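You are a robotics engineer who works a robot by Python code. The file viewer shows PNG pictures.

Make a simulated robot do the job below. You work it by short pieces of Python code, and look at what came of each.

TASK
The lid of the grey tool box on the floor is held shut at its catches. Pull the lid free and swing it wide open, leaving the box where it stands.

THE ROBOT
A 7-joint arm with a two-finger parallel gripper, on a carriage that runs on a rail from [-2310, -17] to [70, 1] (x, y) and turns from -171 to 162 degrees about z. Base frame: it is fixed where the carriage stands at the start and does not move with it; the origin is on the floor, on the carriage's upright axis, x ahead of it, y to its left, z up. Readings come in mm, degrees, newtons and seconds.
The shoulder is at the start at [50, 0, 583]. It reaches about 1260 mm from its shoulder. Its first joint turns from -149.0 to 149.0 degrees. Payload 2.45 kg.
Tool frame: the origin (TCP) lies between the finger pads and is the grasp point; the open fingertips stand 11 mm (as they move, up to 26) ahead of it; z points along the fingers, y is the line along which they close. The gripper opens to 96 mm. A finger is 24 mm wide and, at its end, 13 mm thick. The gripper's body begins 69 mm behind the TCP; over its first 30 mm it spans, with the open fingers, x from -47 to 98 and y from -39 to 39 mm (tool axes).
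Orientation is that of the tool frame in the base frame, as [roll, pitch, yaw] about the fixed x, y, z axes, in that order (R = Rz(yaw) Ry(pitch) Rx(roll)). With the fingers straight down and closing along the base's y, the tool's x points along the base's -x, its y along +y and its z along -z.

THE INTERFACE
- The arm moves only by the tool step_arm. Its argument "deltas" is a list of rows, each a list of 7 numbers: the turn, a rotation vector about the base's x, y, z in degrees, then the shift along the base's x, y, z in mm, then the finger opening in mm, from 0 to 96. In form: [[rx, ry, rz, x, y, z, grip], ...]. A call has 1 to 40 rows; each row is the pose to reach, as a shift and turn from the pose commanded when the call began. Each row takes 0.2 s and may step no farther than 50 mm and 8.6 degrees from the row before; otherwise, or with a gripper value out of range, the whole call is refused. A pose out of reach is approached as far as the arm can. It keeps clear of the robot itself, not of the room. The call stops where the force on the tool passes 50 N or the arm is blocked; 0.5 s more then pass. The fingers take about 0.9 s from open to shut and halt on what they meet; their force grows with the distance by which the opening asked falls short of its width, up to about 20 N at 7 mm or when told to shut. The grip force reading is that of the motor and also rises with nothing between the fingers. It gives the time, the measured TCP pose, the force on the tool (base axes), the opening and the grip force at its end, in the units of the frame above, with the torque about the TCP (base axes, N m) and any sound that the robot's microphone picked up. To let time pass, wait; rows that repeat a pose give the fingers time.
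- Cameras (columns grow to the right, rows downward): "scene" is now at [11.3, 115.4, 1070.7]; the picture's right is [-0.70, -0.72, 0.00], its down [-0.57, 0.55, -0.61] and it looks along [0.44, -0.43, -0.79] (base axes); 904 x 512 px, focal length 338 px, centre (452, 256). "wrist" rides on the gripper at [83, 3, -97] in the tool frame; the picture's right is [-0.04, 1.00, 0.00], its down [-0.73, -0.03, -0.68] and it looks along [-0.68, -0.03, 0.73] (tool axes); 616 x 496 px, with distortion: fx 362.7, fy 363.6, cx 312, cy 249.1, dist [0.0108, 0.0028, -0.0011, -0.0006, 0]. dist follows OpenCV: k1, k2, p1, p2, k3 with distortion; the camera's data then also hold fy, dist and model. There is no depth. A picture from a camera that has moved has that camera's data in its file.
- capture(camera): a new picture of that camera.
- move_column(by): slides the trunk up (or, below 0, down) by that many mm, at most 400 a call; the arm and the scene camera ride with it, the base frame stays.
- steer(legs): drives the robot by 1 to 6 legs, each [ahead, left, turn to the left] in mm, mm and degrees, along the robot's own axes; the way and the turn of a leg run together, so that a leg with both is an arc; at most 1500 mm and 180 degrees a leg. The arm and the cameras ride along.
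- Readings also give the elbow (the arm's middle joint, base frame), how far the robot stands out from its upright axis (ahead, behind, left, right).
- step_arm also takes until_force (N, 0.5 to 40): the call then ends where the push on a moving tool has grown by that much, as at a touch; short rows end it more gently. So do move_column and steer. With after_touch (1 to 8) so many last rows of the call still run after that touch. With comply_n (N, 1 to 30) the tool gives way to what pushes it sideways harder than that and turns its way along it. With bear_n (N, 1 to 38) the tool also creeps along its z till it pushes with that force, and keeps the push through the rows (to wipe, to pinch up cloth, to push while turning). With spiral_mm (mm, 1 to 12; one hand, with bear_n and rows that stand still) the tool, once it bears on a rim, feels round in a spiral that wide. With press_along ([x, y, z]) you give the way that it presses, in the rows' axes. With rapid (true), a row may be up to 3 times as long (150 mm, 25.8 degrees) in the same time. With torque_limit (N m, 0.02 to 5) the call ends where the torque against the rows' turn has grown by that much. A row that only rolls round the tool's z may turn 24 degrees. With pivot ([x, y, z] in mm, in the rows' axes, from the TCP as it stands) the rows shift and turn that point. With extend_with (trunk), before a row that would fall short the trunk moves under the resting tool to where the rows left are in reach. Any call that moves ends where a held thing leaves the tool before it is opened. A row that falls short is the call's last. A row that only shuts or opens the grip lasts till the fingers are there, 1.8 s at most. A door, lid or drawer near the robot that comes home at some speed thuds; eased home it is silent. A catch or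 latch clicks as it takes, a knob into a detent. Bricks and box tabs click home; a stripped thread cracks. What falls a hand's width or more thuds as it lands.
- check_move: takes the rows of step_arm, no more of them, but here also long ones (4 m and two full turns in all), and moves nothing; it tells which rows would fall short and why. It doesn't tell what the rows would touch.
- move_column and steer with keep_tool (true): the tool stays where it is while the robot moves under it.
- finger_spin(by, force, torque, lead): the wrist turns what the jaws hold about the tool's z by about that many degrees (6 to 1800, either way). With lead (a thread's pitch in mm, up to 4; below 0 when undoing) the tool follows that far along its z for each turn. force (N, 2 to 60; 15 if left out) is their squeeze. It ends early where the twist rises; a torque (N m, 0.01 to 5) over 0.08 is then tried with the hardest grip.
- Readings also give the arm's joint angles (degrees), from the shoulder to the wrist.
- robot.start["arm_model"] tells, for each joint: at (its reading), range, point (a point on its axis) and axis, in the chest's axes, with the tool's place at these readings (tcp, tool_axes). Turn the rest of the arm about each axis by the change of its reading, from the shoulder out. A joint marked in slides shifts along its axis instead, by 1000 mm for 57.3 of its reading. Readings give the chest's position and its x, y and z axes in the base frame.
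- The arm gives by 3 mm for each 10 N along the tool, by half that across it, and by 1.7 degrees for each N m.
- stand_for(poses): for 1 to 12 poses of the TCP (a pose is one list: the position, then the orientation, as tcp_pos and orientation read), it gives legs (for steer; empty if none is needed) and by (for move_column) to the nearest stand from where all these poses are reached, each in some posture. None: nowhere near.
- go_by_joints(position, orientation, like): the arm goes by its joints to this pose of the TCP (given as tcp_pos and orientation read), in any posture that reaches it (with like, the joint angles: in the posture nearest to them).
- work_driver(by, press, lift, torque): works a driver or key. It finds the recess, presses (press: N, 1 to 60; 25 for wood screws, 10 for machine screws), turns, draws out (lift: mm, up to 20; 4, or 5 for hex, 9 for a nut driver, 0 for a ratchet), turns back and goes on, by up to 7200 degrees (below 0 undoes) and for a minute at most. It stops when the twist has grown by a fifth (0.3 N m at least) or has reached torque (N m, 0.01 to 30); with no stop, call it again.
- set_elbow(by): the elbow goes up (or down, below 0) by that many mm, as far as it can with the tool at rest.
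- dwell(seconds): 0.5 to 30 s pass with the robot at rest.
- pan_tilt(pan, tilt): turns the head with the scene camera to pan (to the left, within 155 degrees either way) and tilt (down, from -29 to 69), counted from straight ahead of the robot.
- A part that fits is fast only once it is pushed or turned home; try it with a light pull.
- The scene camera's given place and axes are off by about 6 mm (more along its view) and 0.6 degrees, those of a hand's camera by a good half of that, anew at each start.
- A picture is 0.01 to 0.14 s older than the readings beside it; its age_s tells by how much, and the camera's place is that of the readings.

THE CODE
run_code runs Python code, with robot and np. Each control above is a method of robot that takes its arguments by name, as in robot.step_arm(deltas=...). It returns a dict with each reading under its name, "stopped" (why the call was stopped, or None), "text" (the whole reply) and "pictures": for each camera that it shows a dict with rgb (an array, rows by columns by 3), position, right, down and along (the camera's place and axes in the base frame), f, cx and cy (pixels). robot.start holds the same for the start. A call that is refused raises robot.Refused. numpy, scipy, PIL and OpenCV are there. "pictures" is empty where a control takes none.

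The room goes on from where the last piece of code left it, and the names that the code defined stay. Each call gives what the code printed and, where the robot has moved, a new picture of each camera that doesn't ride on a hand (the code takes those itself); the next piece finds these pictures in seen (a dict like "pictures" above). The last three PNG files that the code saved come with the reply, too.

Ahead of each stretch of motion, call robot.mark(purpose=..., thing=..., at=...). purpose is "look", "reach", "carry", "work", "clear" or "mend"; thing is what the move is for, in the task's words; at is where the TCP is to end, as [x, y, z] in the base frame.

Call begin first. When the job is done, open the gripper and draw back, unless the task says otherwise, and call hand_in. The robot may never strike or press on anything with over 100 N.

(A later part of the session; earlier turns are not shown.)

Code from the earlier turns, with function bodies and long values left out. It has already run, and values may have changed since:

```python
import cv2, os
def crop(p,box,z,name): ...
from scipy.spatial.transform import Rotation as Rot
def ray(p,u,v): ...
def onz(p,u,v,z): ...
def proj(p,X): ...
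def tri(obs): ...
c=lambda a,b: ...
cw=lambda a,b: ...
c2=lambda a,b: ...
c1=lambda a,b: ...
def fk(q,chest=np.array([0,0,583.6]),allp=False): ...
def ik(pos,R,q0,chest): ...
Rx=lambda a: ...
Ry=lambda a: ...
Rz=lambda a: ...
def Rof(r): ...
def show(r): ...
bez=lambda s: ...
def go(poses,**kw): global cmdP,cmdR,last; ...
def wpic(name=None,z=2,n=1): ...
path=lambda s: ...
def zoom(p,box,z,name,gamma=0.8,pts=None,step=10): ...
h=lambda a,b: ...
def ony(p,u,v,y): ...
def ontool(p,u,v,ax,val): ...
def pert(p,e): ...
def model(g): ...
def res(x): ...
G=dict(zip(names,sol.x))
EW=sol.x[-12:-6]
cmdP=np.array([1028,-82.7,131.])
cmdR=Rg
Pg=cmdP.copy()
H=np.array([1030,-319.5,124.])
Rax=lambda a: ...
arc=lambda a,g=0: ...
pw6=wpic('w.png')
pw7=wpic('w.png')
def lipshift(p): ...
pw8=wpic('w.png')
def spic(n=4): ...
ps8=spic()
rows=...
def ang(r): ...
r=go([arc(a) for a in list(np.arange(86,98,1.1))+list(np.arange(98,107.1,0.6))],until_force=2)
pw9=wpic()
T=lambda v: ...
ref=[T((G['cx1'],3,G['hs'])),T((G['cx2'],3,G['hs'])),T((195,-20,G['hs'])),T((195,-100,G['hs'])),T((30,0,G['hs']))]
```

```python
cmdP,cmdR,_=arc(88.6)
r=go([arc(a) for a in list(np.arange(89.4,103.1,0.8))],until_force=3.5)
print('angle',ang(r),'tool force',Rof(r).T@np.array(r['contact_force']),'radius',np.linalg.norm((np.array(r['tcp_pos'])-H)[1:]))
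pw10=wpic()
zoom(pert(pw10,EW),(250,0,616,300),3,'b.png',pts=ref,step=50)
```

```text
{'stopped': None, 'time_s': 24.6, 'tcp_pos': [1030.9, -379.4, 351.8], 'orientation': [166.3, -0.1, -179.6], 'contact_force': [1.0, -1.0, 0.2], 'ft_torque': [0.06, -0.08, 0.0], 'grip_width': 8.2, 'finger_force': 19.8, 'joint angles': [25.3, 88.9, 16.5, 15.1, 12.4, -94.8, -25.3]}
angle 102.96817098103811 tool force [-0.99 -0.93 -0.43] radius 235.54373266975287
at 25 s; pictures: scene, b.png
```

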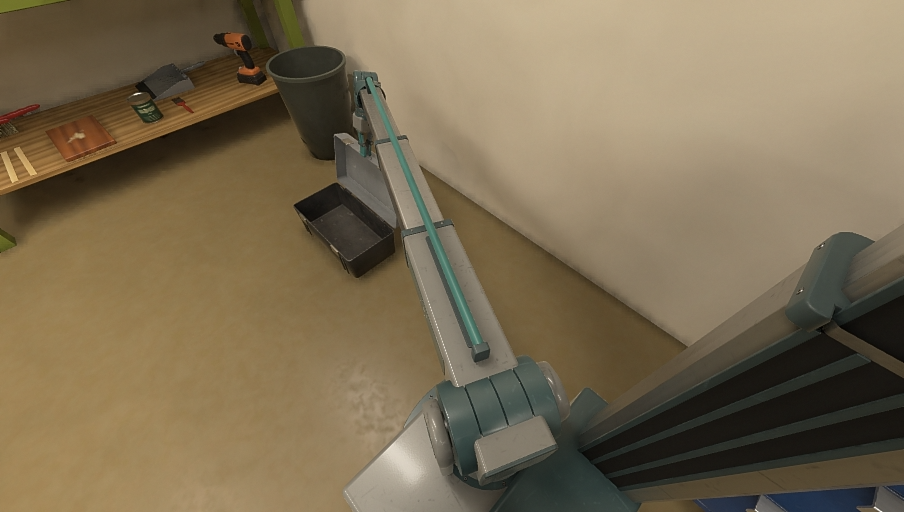

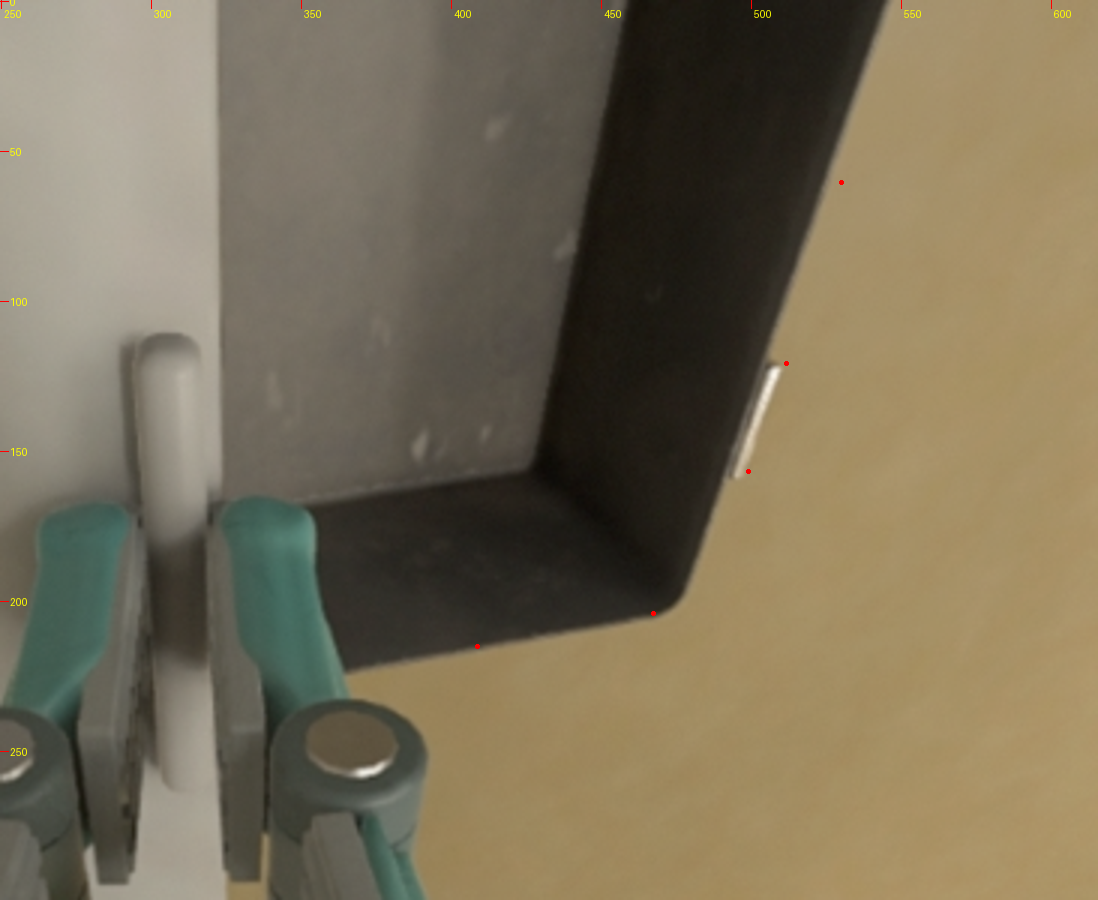

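```python
robot.mark(purpose='work',thing='lid of the grey tool box: ease it onto its stop',at=[float(v) for v in arc(111)[0]])
r=go([arc(a) for a in list(np.arange(103.6,112.7,0.6))],until_force=3.2)
print('angle',ang(r),'tool force',Rof(r).T@np.array(r['contact_force']),'radius',np.linalg.norm((np.array(r['tcp_pos'])-H)[1:]))
pw11=wpic()
zoom(pert(pw11,EW),(250,0,616,300),3,'b.png',pts=ref,step=50)
ps11=spic();zoom(ps11,(280,120,440,285),6,'a.png',gamma=0.65)
```

```text
{'stopped': "stopped in row 13: the force on the tool changed by as much as was asked; the commanded pose now lies on the row's line, as far along as the tool got", 'time_s': 27.7, 'tcp_pos': [1031.3, -404.6, 346.1], 'orientation': [159.8, 0.1, -179.6], 'contact_force': [0.3, 2.0, 2.3], 'ft_torque': [-0.02, 0.03, -0.01], 'grip_width': 8.2, 'finger_force': 20.3, 'joint angles': [27.7, 88.1, 17.0, 15.9, 17.9, -97.6, -27.2]}
  >> stopped in row 13: the force on the tool changed by as much as was asked; the commanded pose now lies on the row's line, as far along as the tool got
angle 109.20062200720157 tool force [-0.32  2.67 -1.47] radius 237.8453699360154
at 28 s; pictures: scene, b.png, a.png
```

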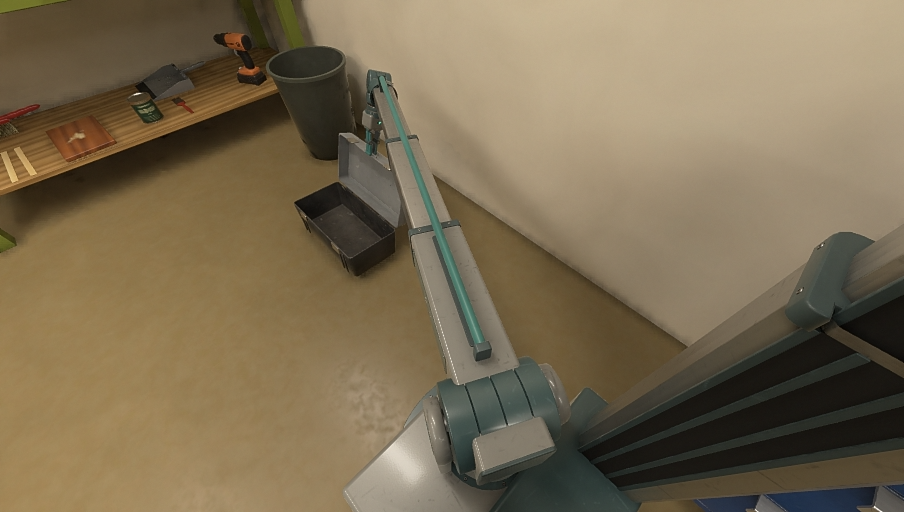

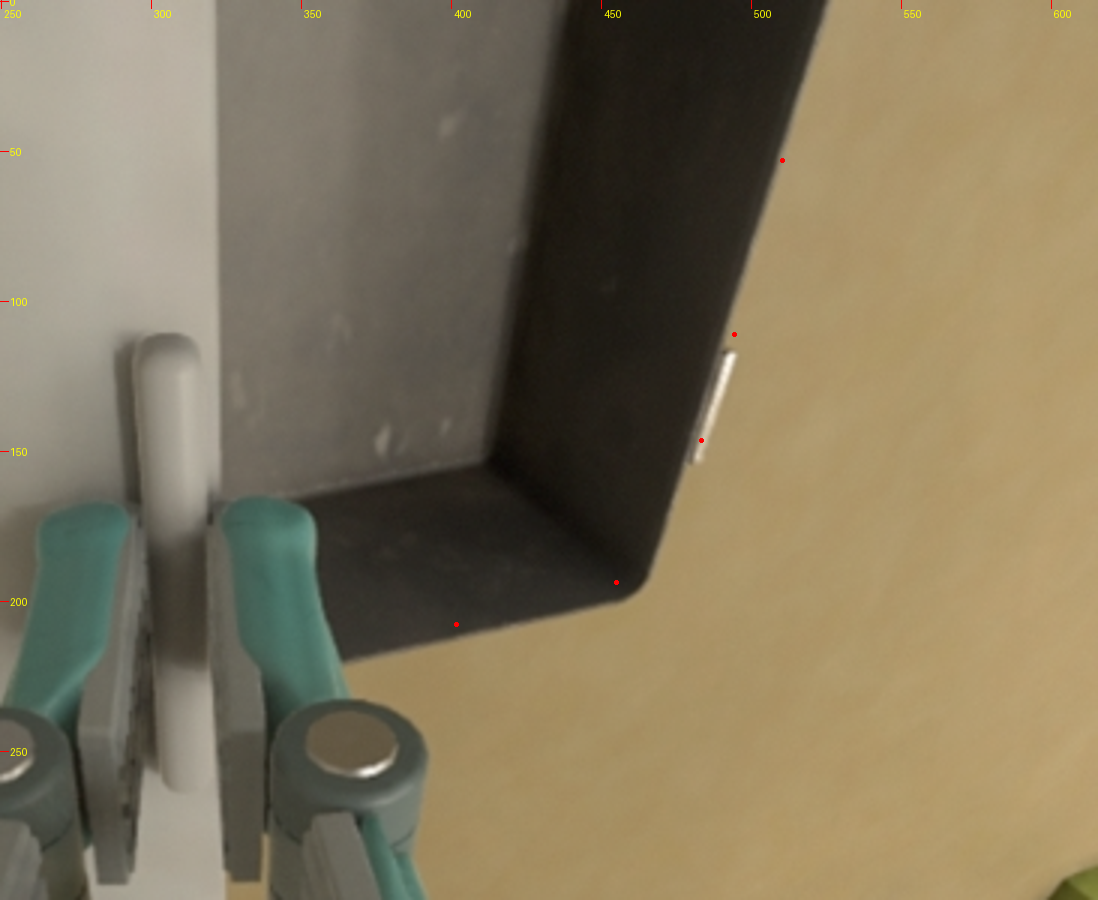

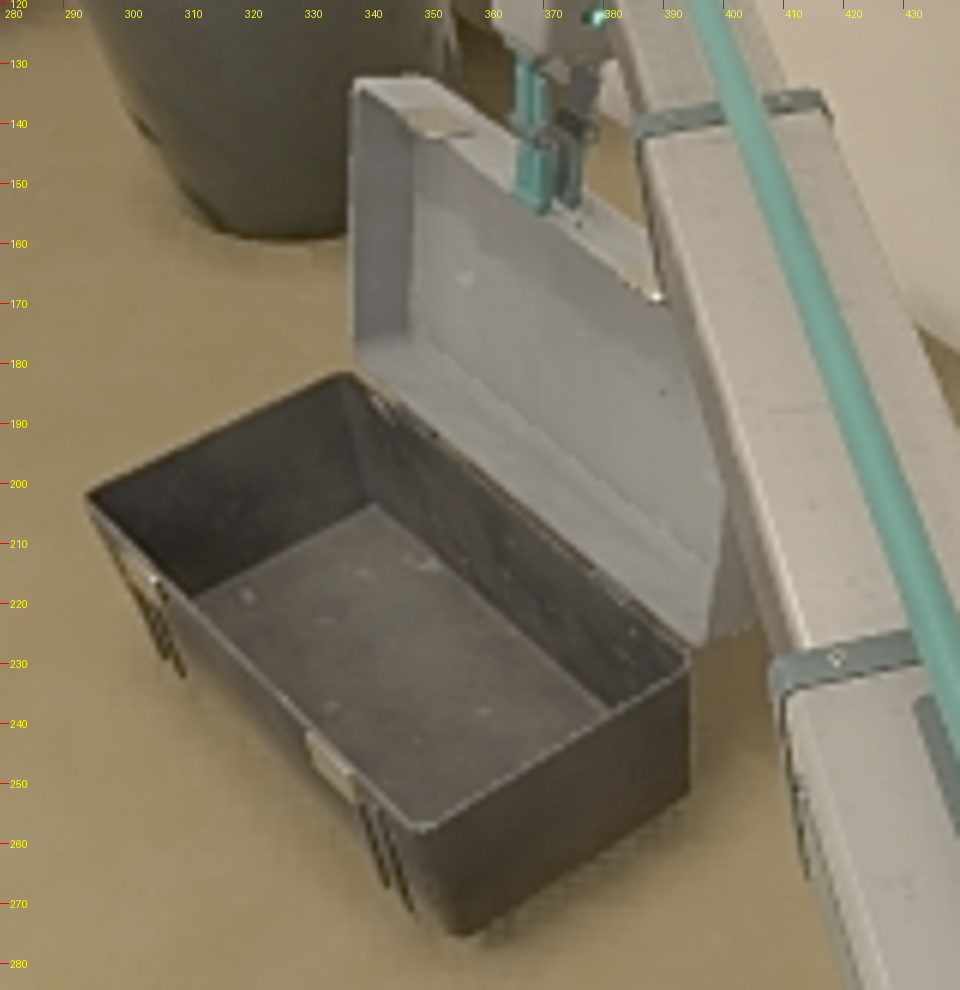

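```python
cmdP,cmdR,_=arc(109.3)
robot.mark(purpose='mend',thing='grey tool box: set its front edge down, lid at its stop',at=[float(v) for v in arc(104.3)[0]])
r=go([arc(a) for a in (108.4,107.3,106.2,105.3,104.7,104.3)])
print('angle',ang(r),'tool force',Rof(r).T@np.array(r['contact_force']),'radius',np.linalg.norm((np.array(r['tcp_pos'])-H)[1:]))
pw12=wpic()
zoom(pert(pw12,EW),(250,0,616,300),3,'b.png',pts=ref,step=50)
ps12=spic();zoom(ps12,(280,120,440,285),6,'a.png',gamma=0.65)
```

```text
{'stopped': None, 'time_s': 29.6, 'tcp_pos': [1031.9, -385.9, 352.0], 'orientation': [164.0, 0.0, -179.6], 'contact_force': [-0.5, -1.6, -1.3], 'ft_torque': [-0.04, -0.04, 0.01], 'grip_width': 8.2, 'finger_force': 19.7, 'joint angles': [26.0, 88.7, 16.5, 15.4, 14.4, -95.7, -25.9]}
angle 104.4727935100125 tool force [ 0.51 -1.89  0.81] radius 237.47201940439214
at 30 s; pictures: scene, b.png, a.png
```

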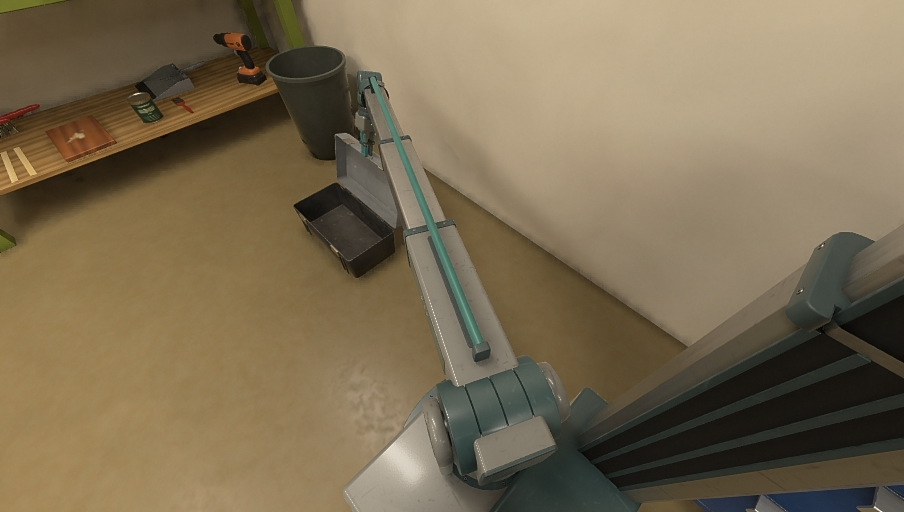

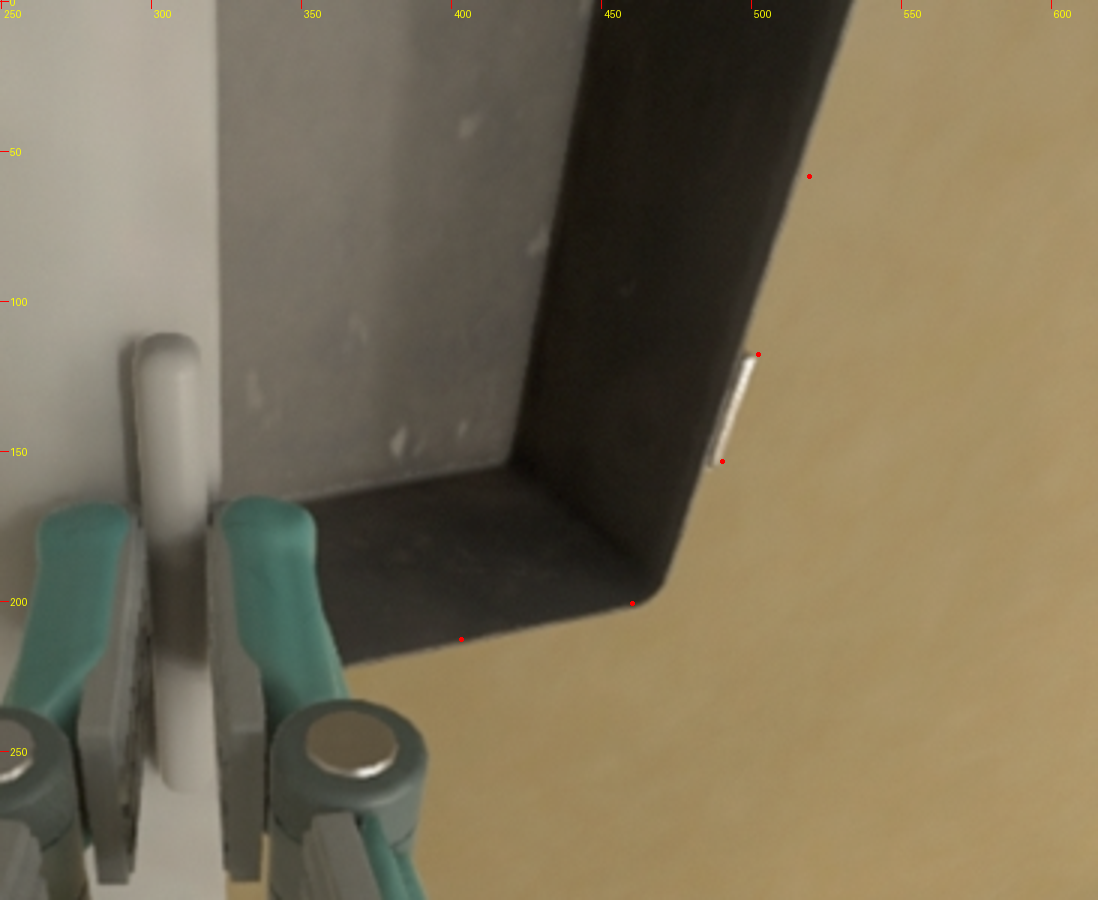

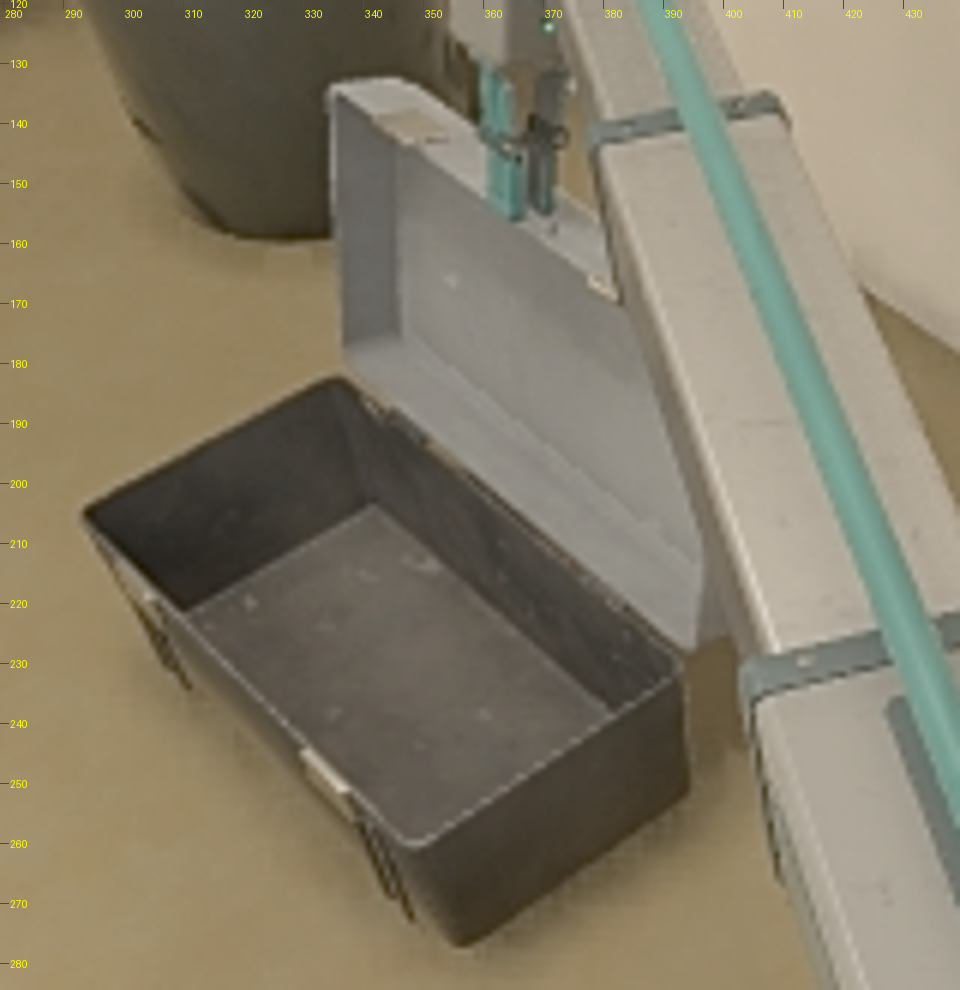

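```python
P0=cmdP.copy();R0=cmdR.copy();up=-R0[:,2]
Pe=P0+np.array([-120,60,150.]);Pm=P0+up*90
robot.mark(purpose='clear',thing='lid of the grey tool box',at=[float(v) for v in Pe])
poses=[(P0,R0,26)]
for s in (0.06,0.16,0.3,0.46,0.62,0.78,0.92,1):
    poses.append(((1-s)**2*P0+2*s*(1-s)*Pm+s*s*Pe,Rax(-14*s*s)@R0,26+70*s))
rows=[[*Rot.from_matrix(R_@cmdR.T).as_rotvec(degrees=True),*(P_-cmdP),g] for P_,R_,g in poses]
ck=robot.check_move(deltas=rows)['text'];print(ck)
if 'every row' in ck:
    r=go(poses)
    pw13=wpic('w.png')
    ps13=spic();zoom(ps13,(280,120,440,285),6,'a.png',gamma=0.65)
```

```text
every row is in reach
{'stopped': None, 'time_s': 33.1, 'tcp_pos': [909.4, -323.9, 500.8], 'orientation': [178.1, 0.0, -179.6], 'contact_force': [0.2, -0.5, 0.6], 'ft_torque': [0.03, -0.01, 0.02], 'grip_width': 96.1, 'finger_force': 0.0, 'joint angles': [22.7, 98.9, 12.2, 11.2, 1.7, -99.7, -22.8]}
at 33 s; pictures: scene, w.png, a.png
```

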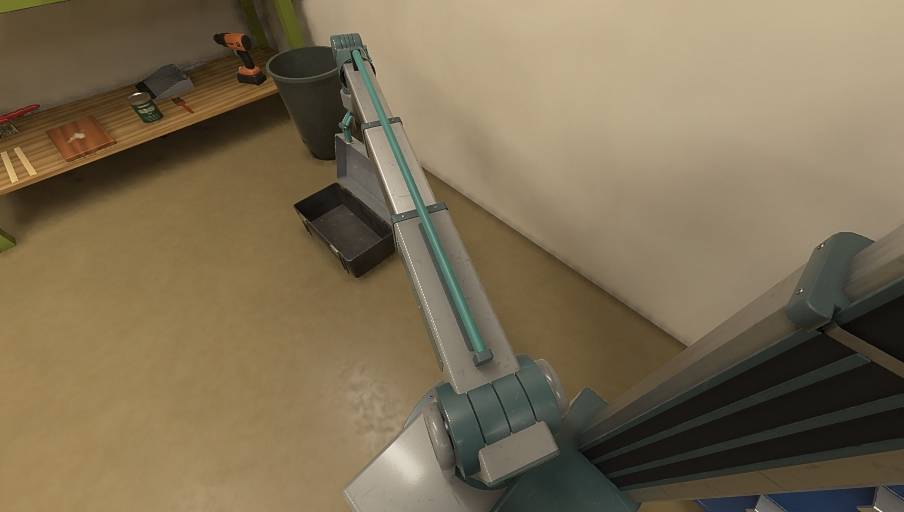

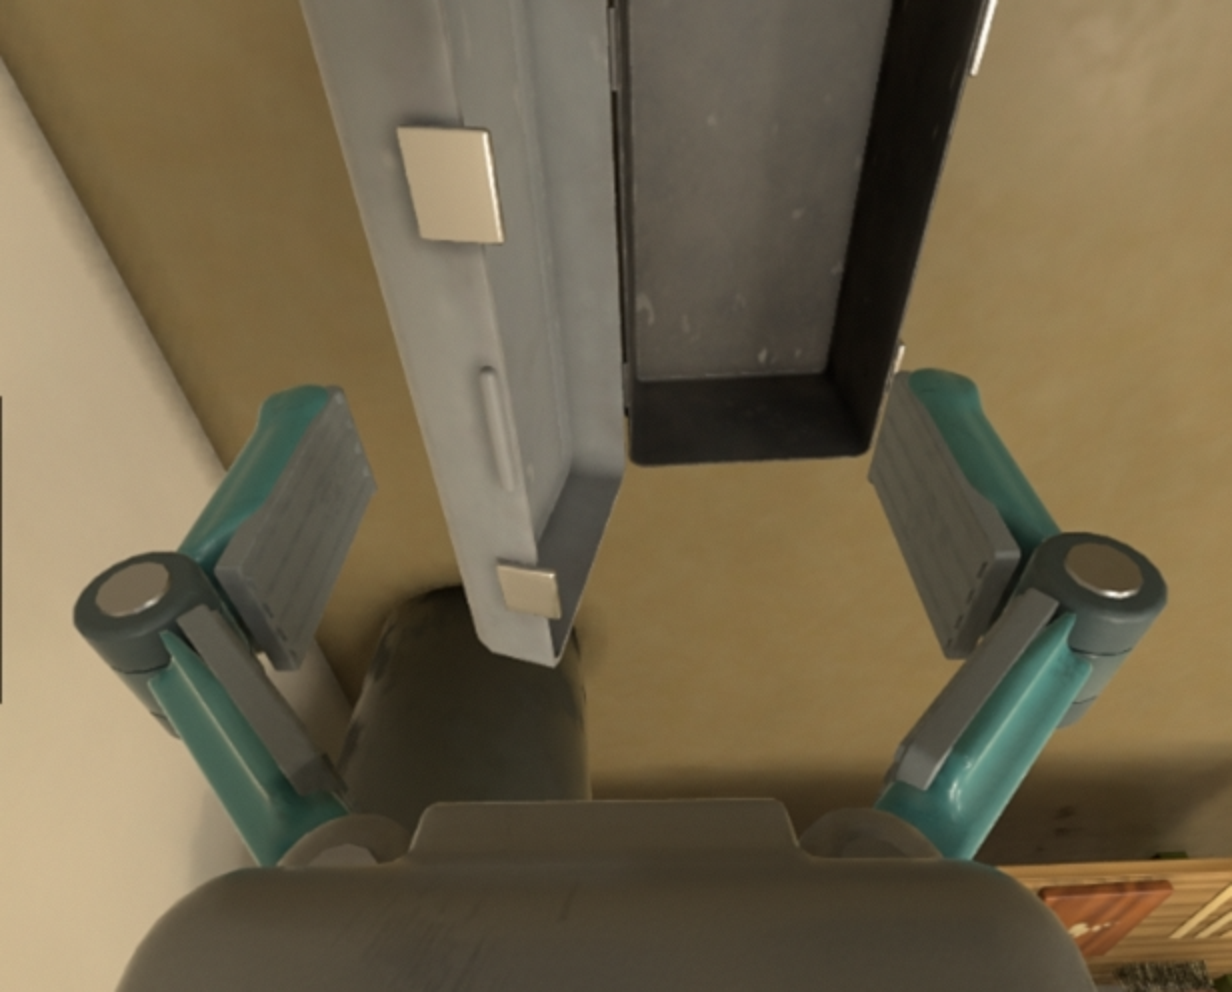

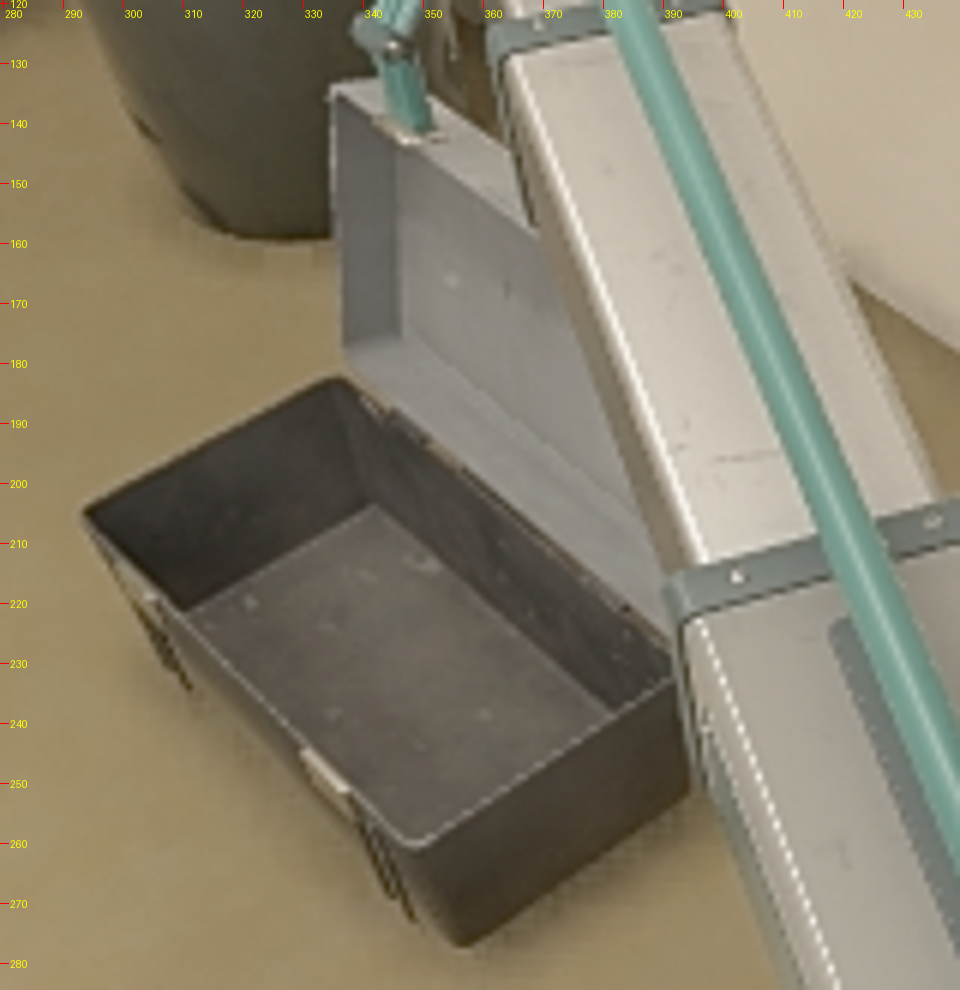

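Request:
hand_in()

```text
Handed in.
```

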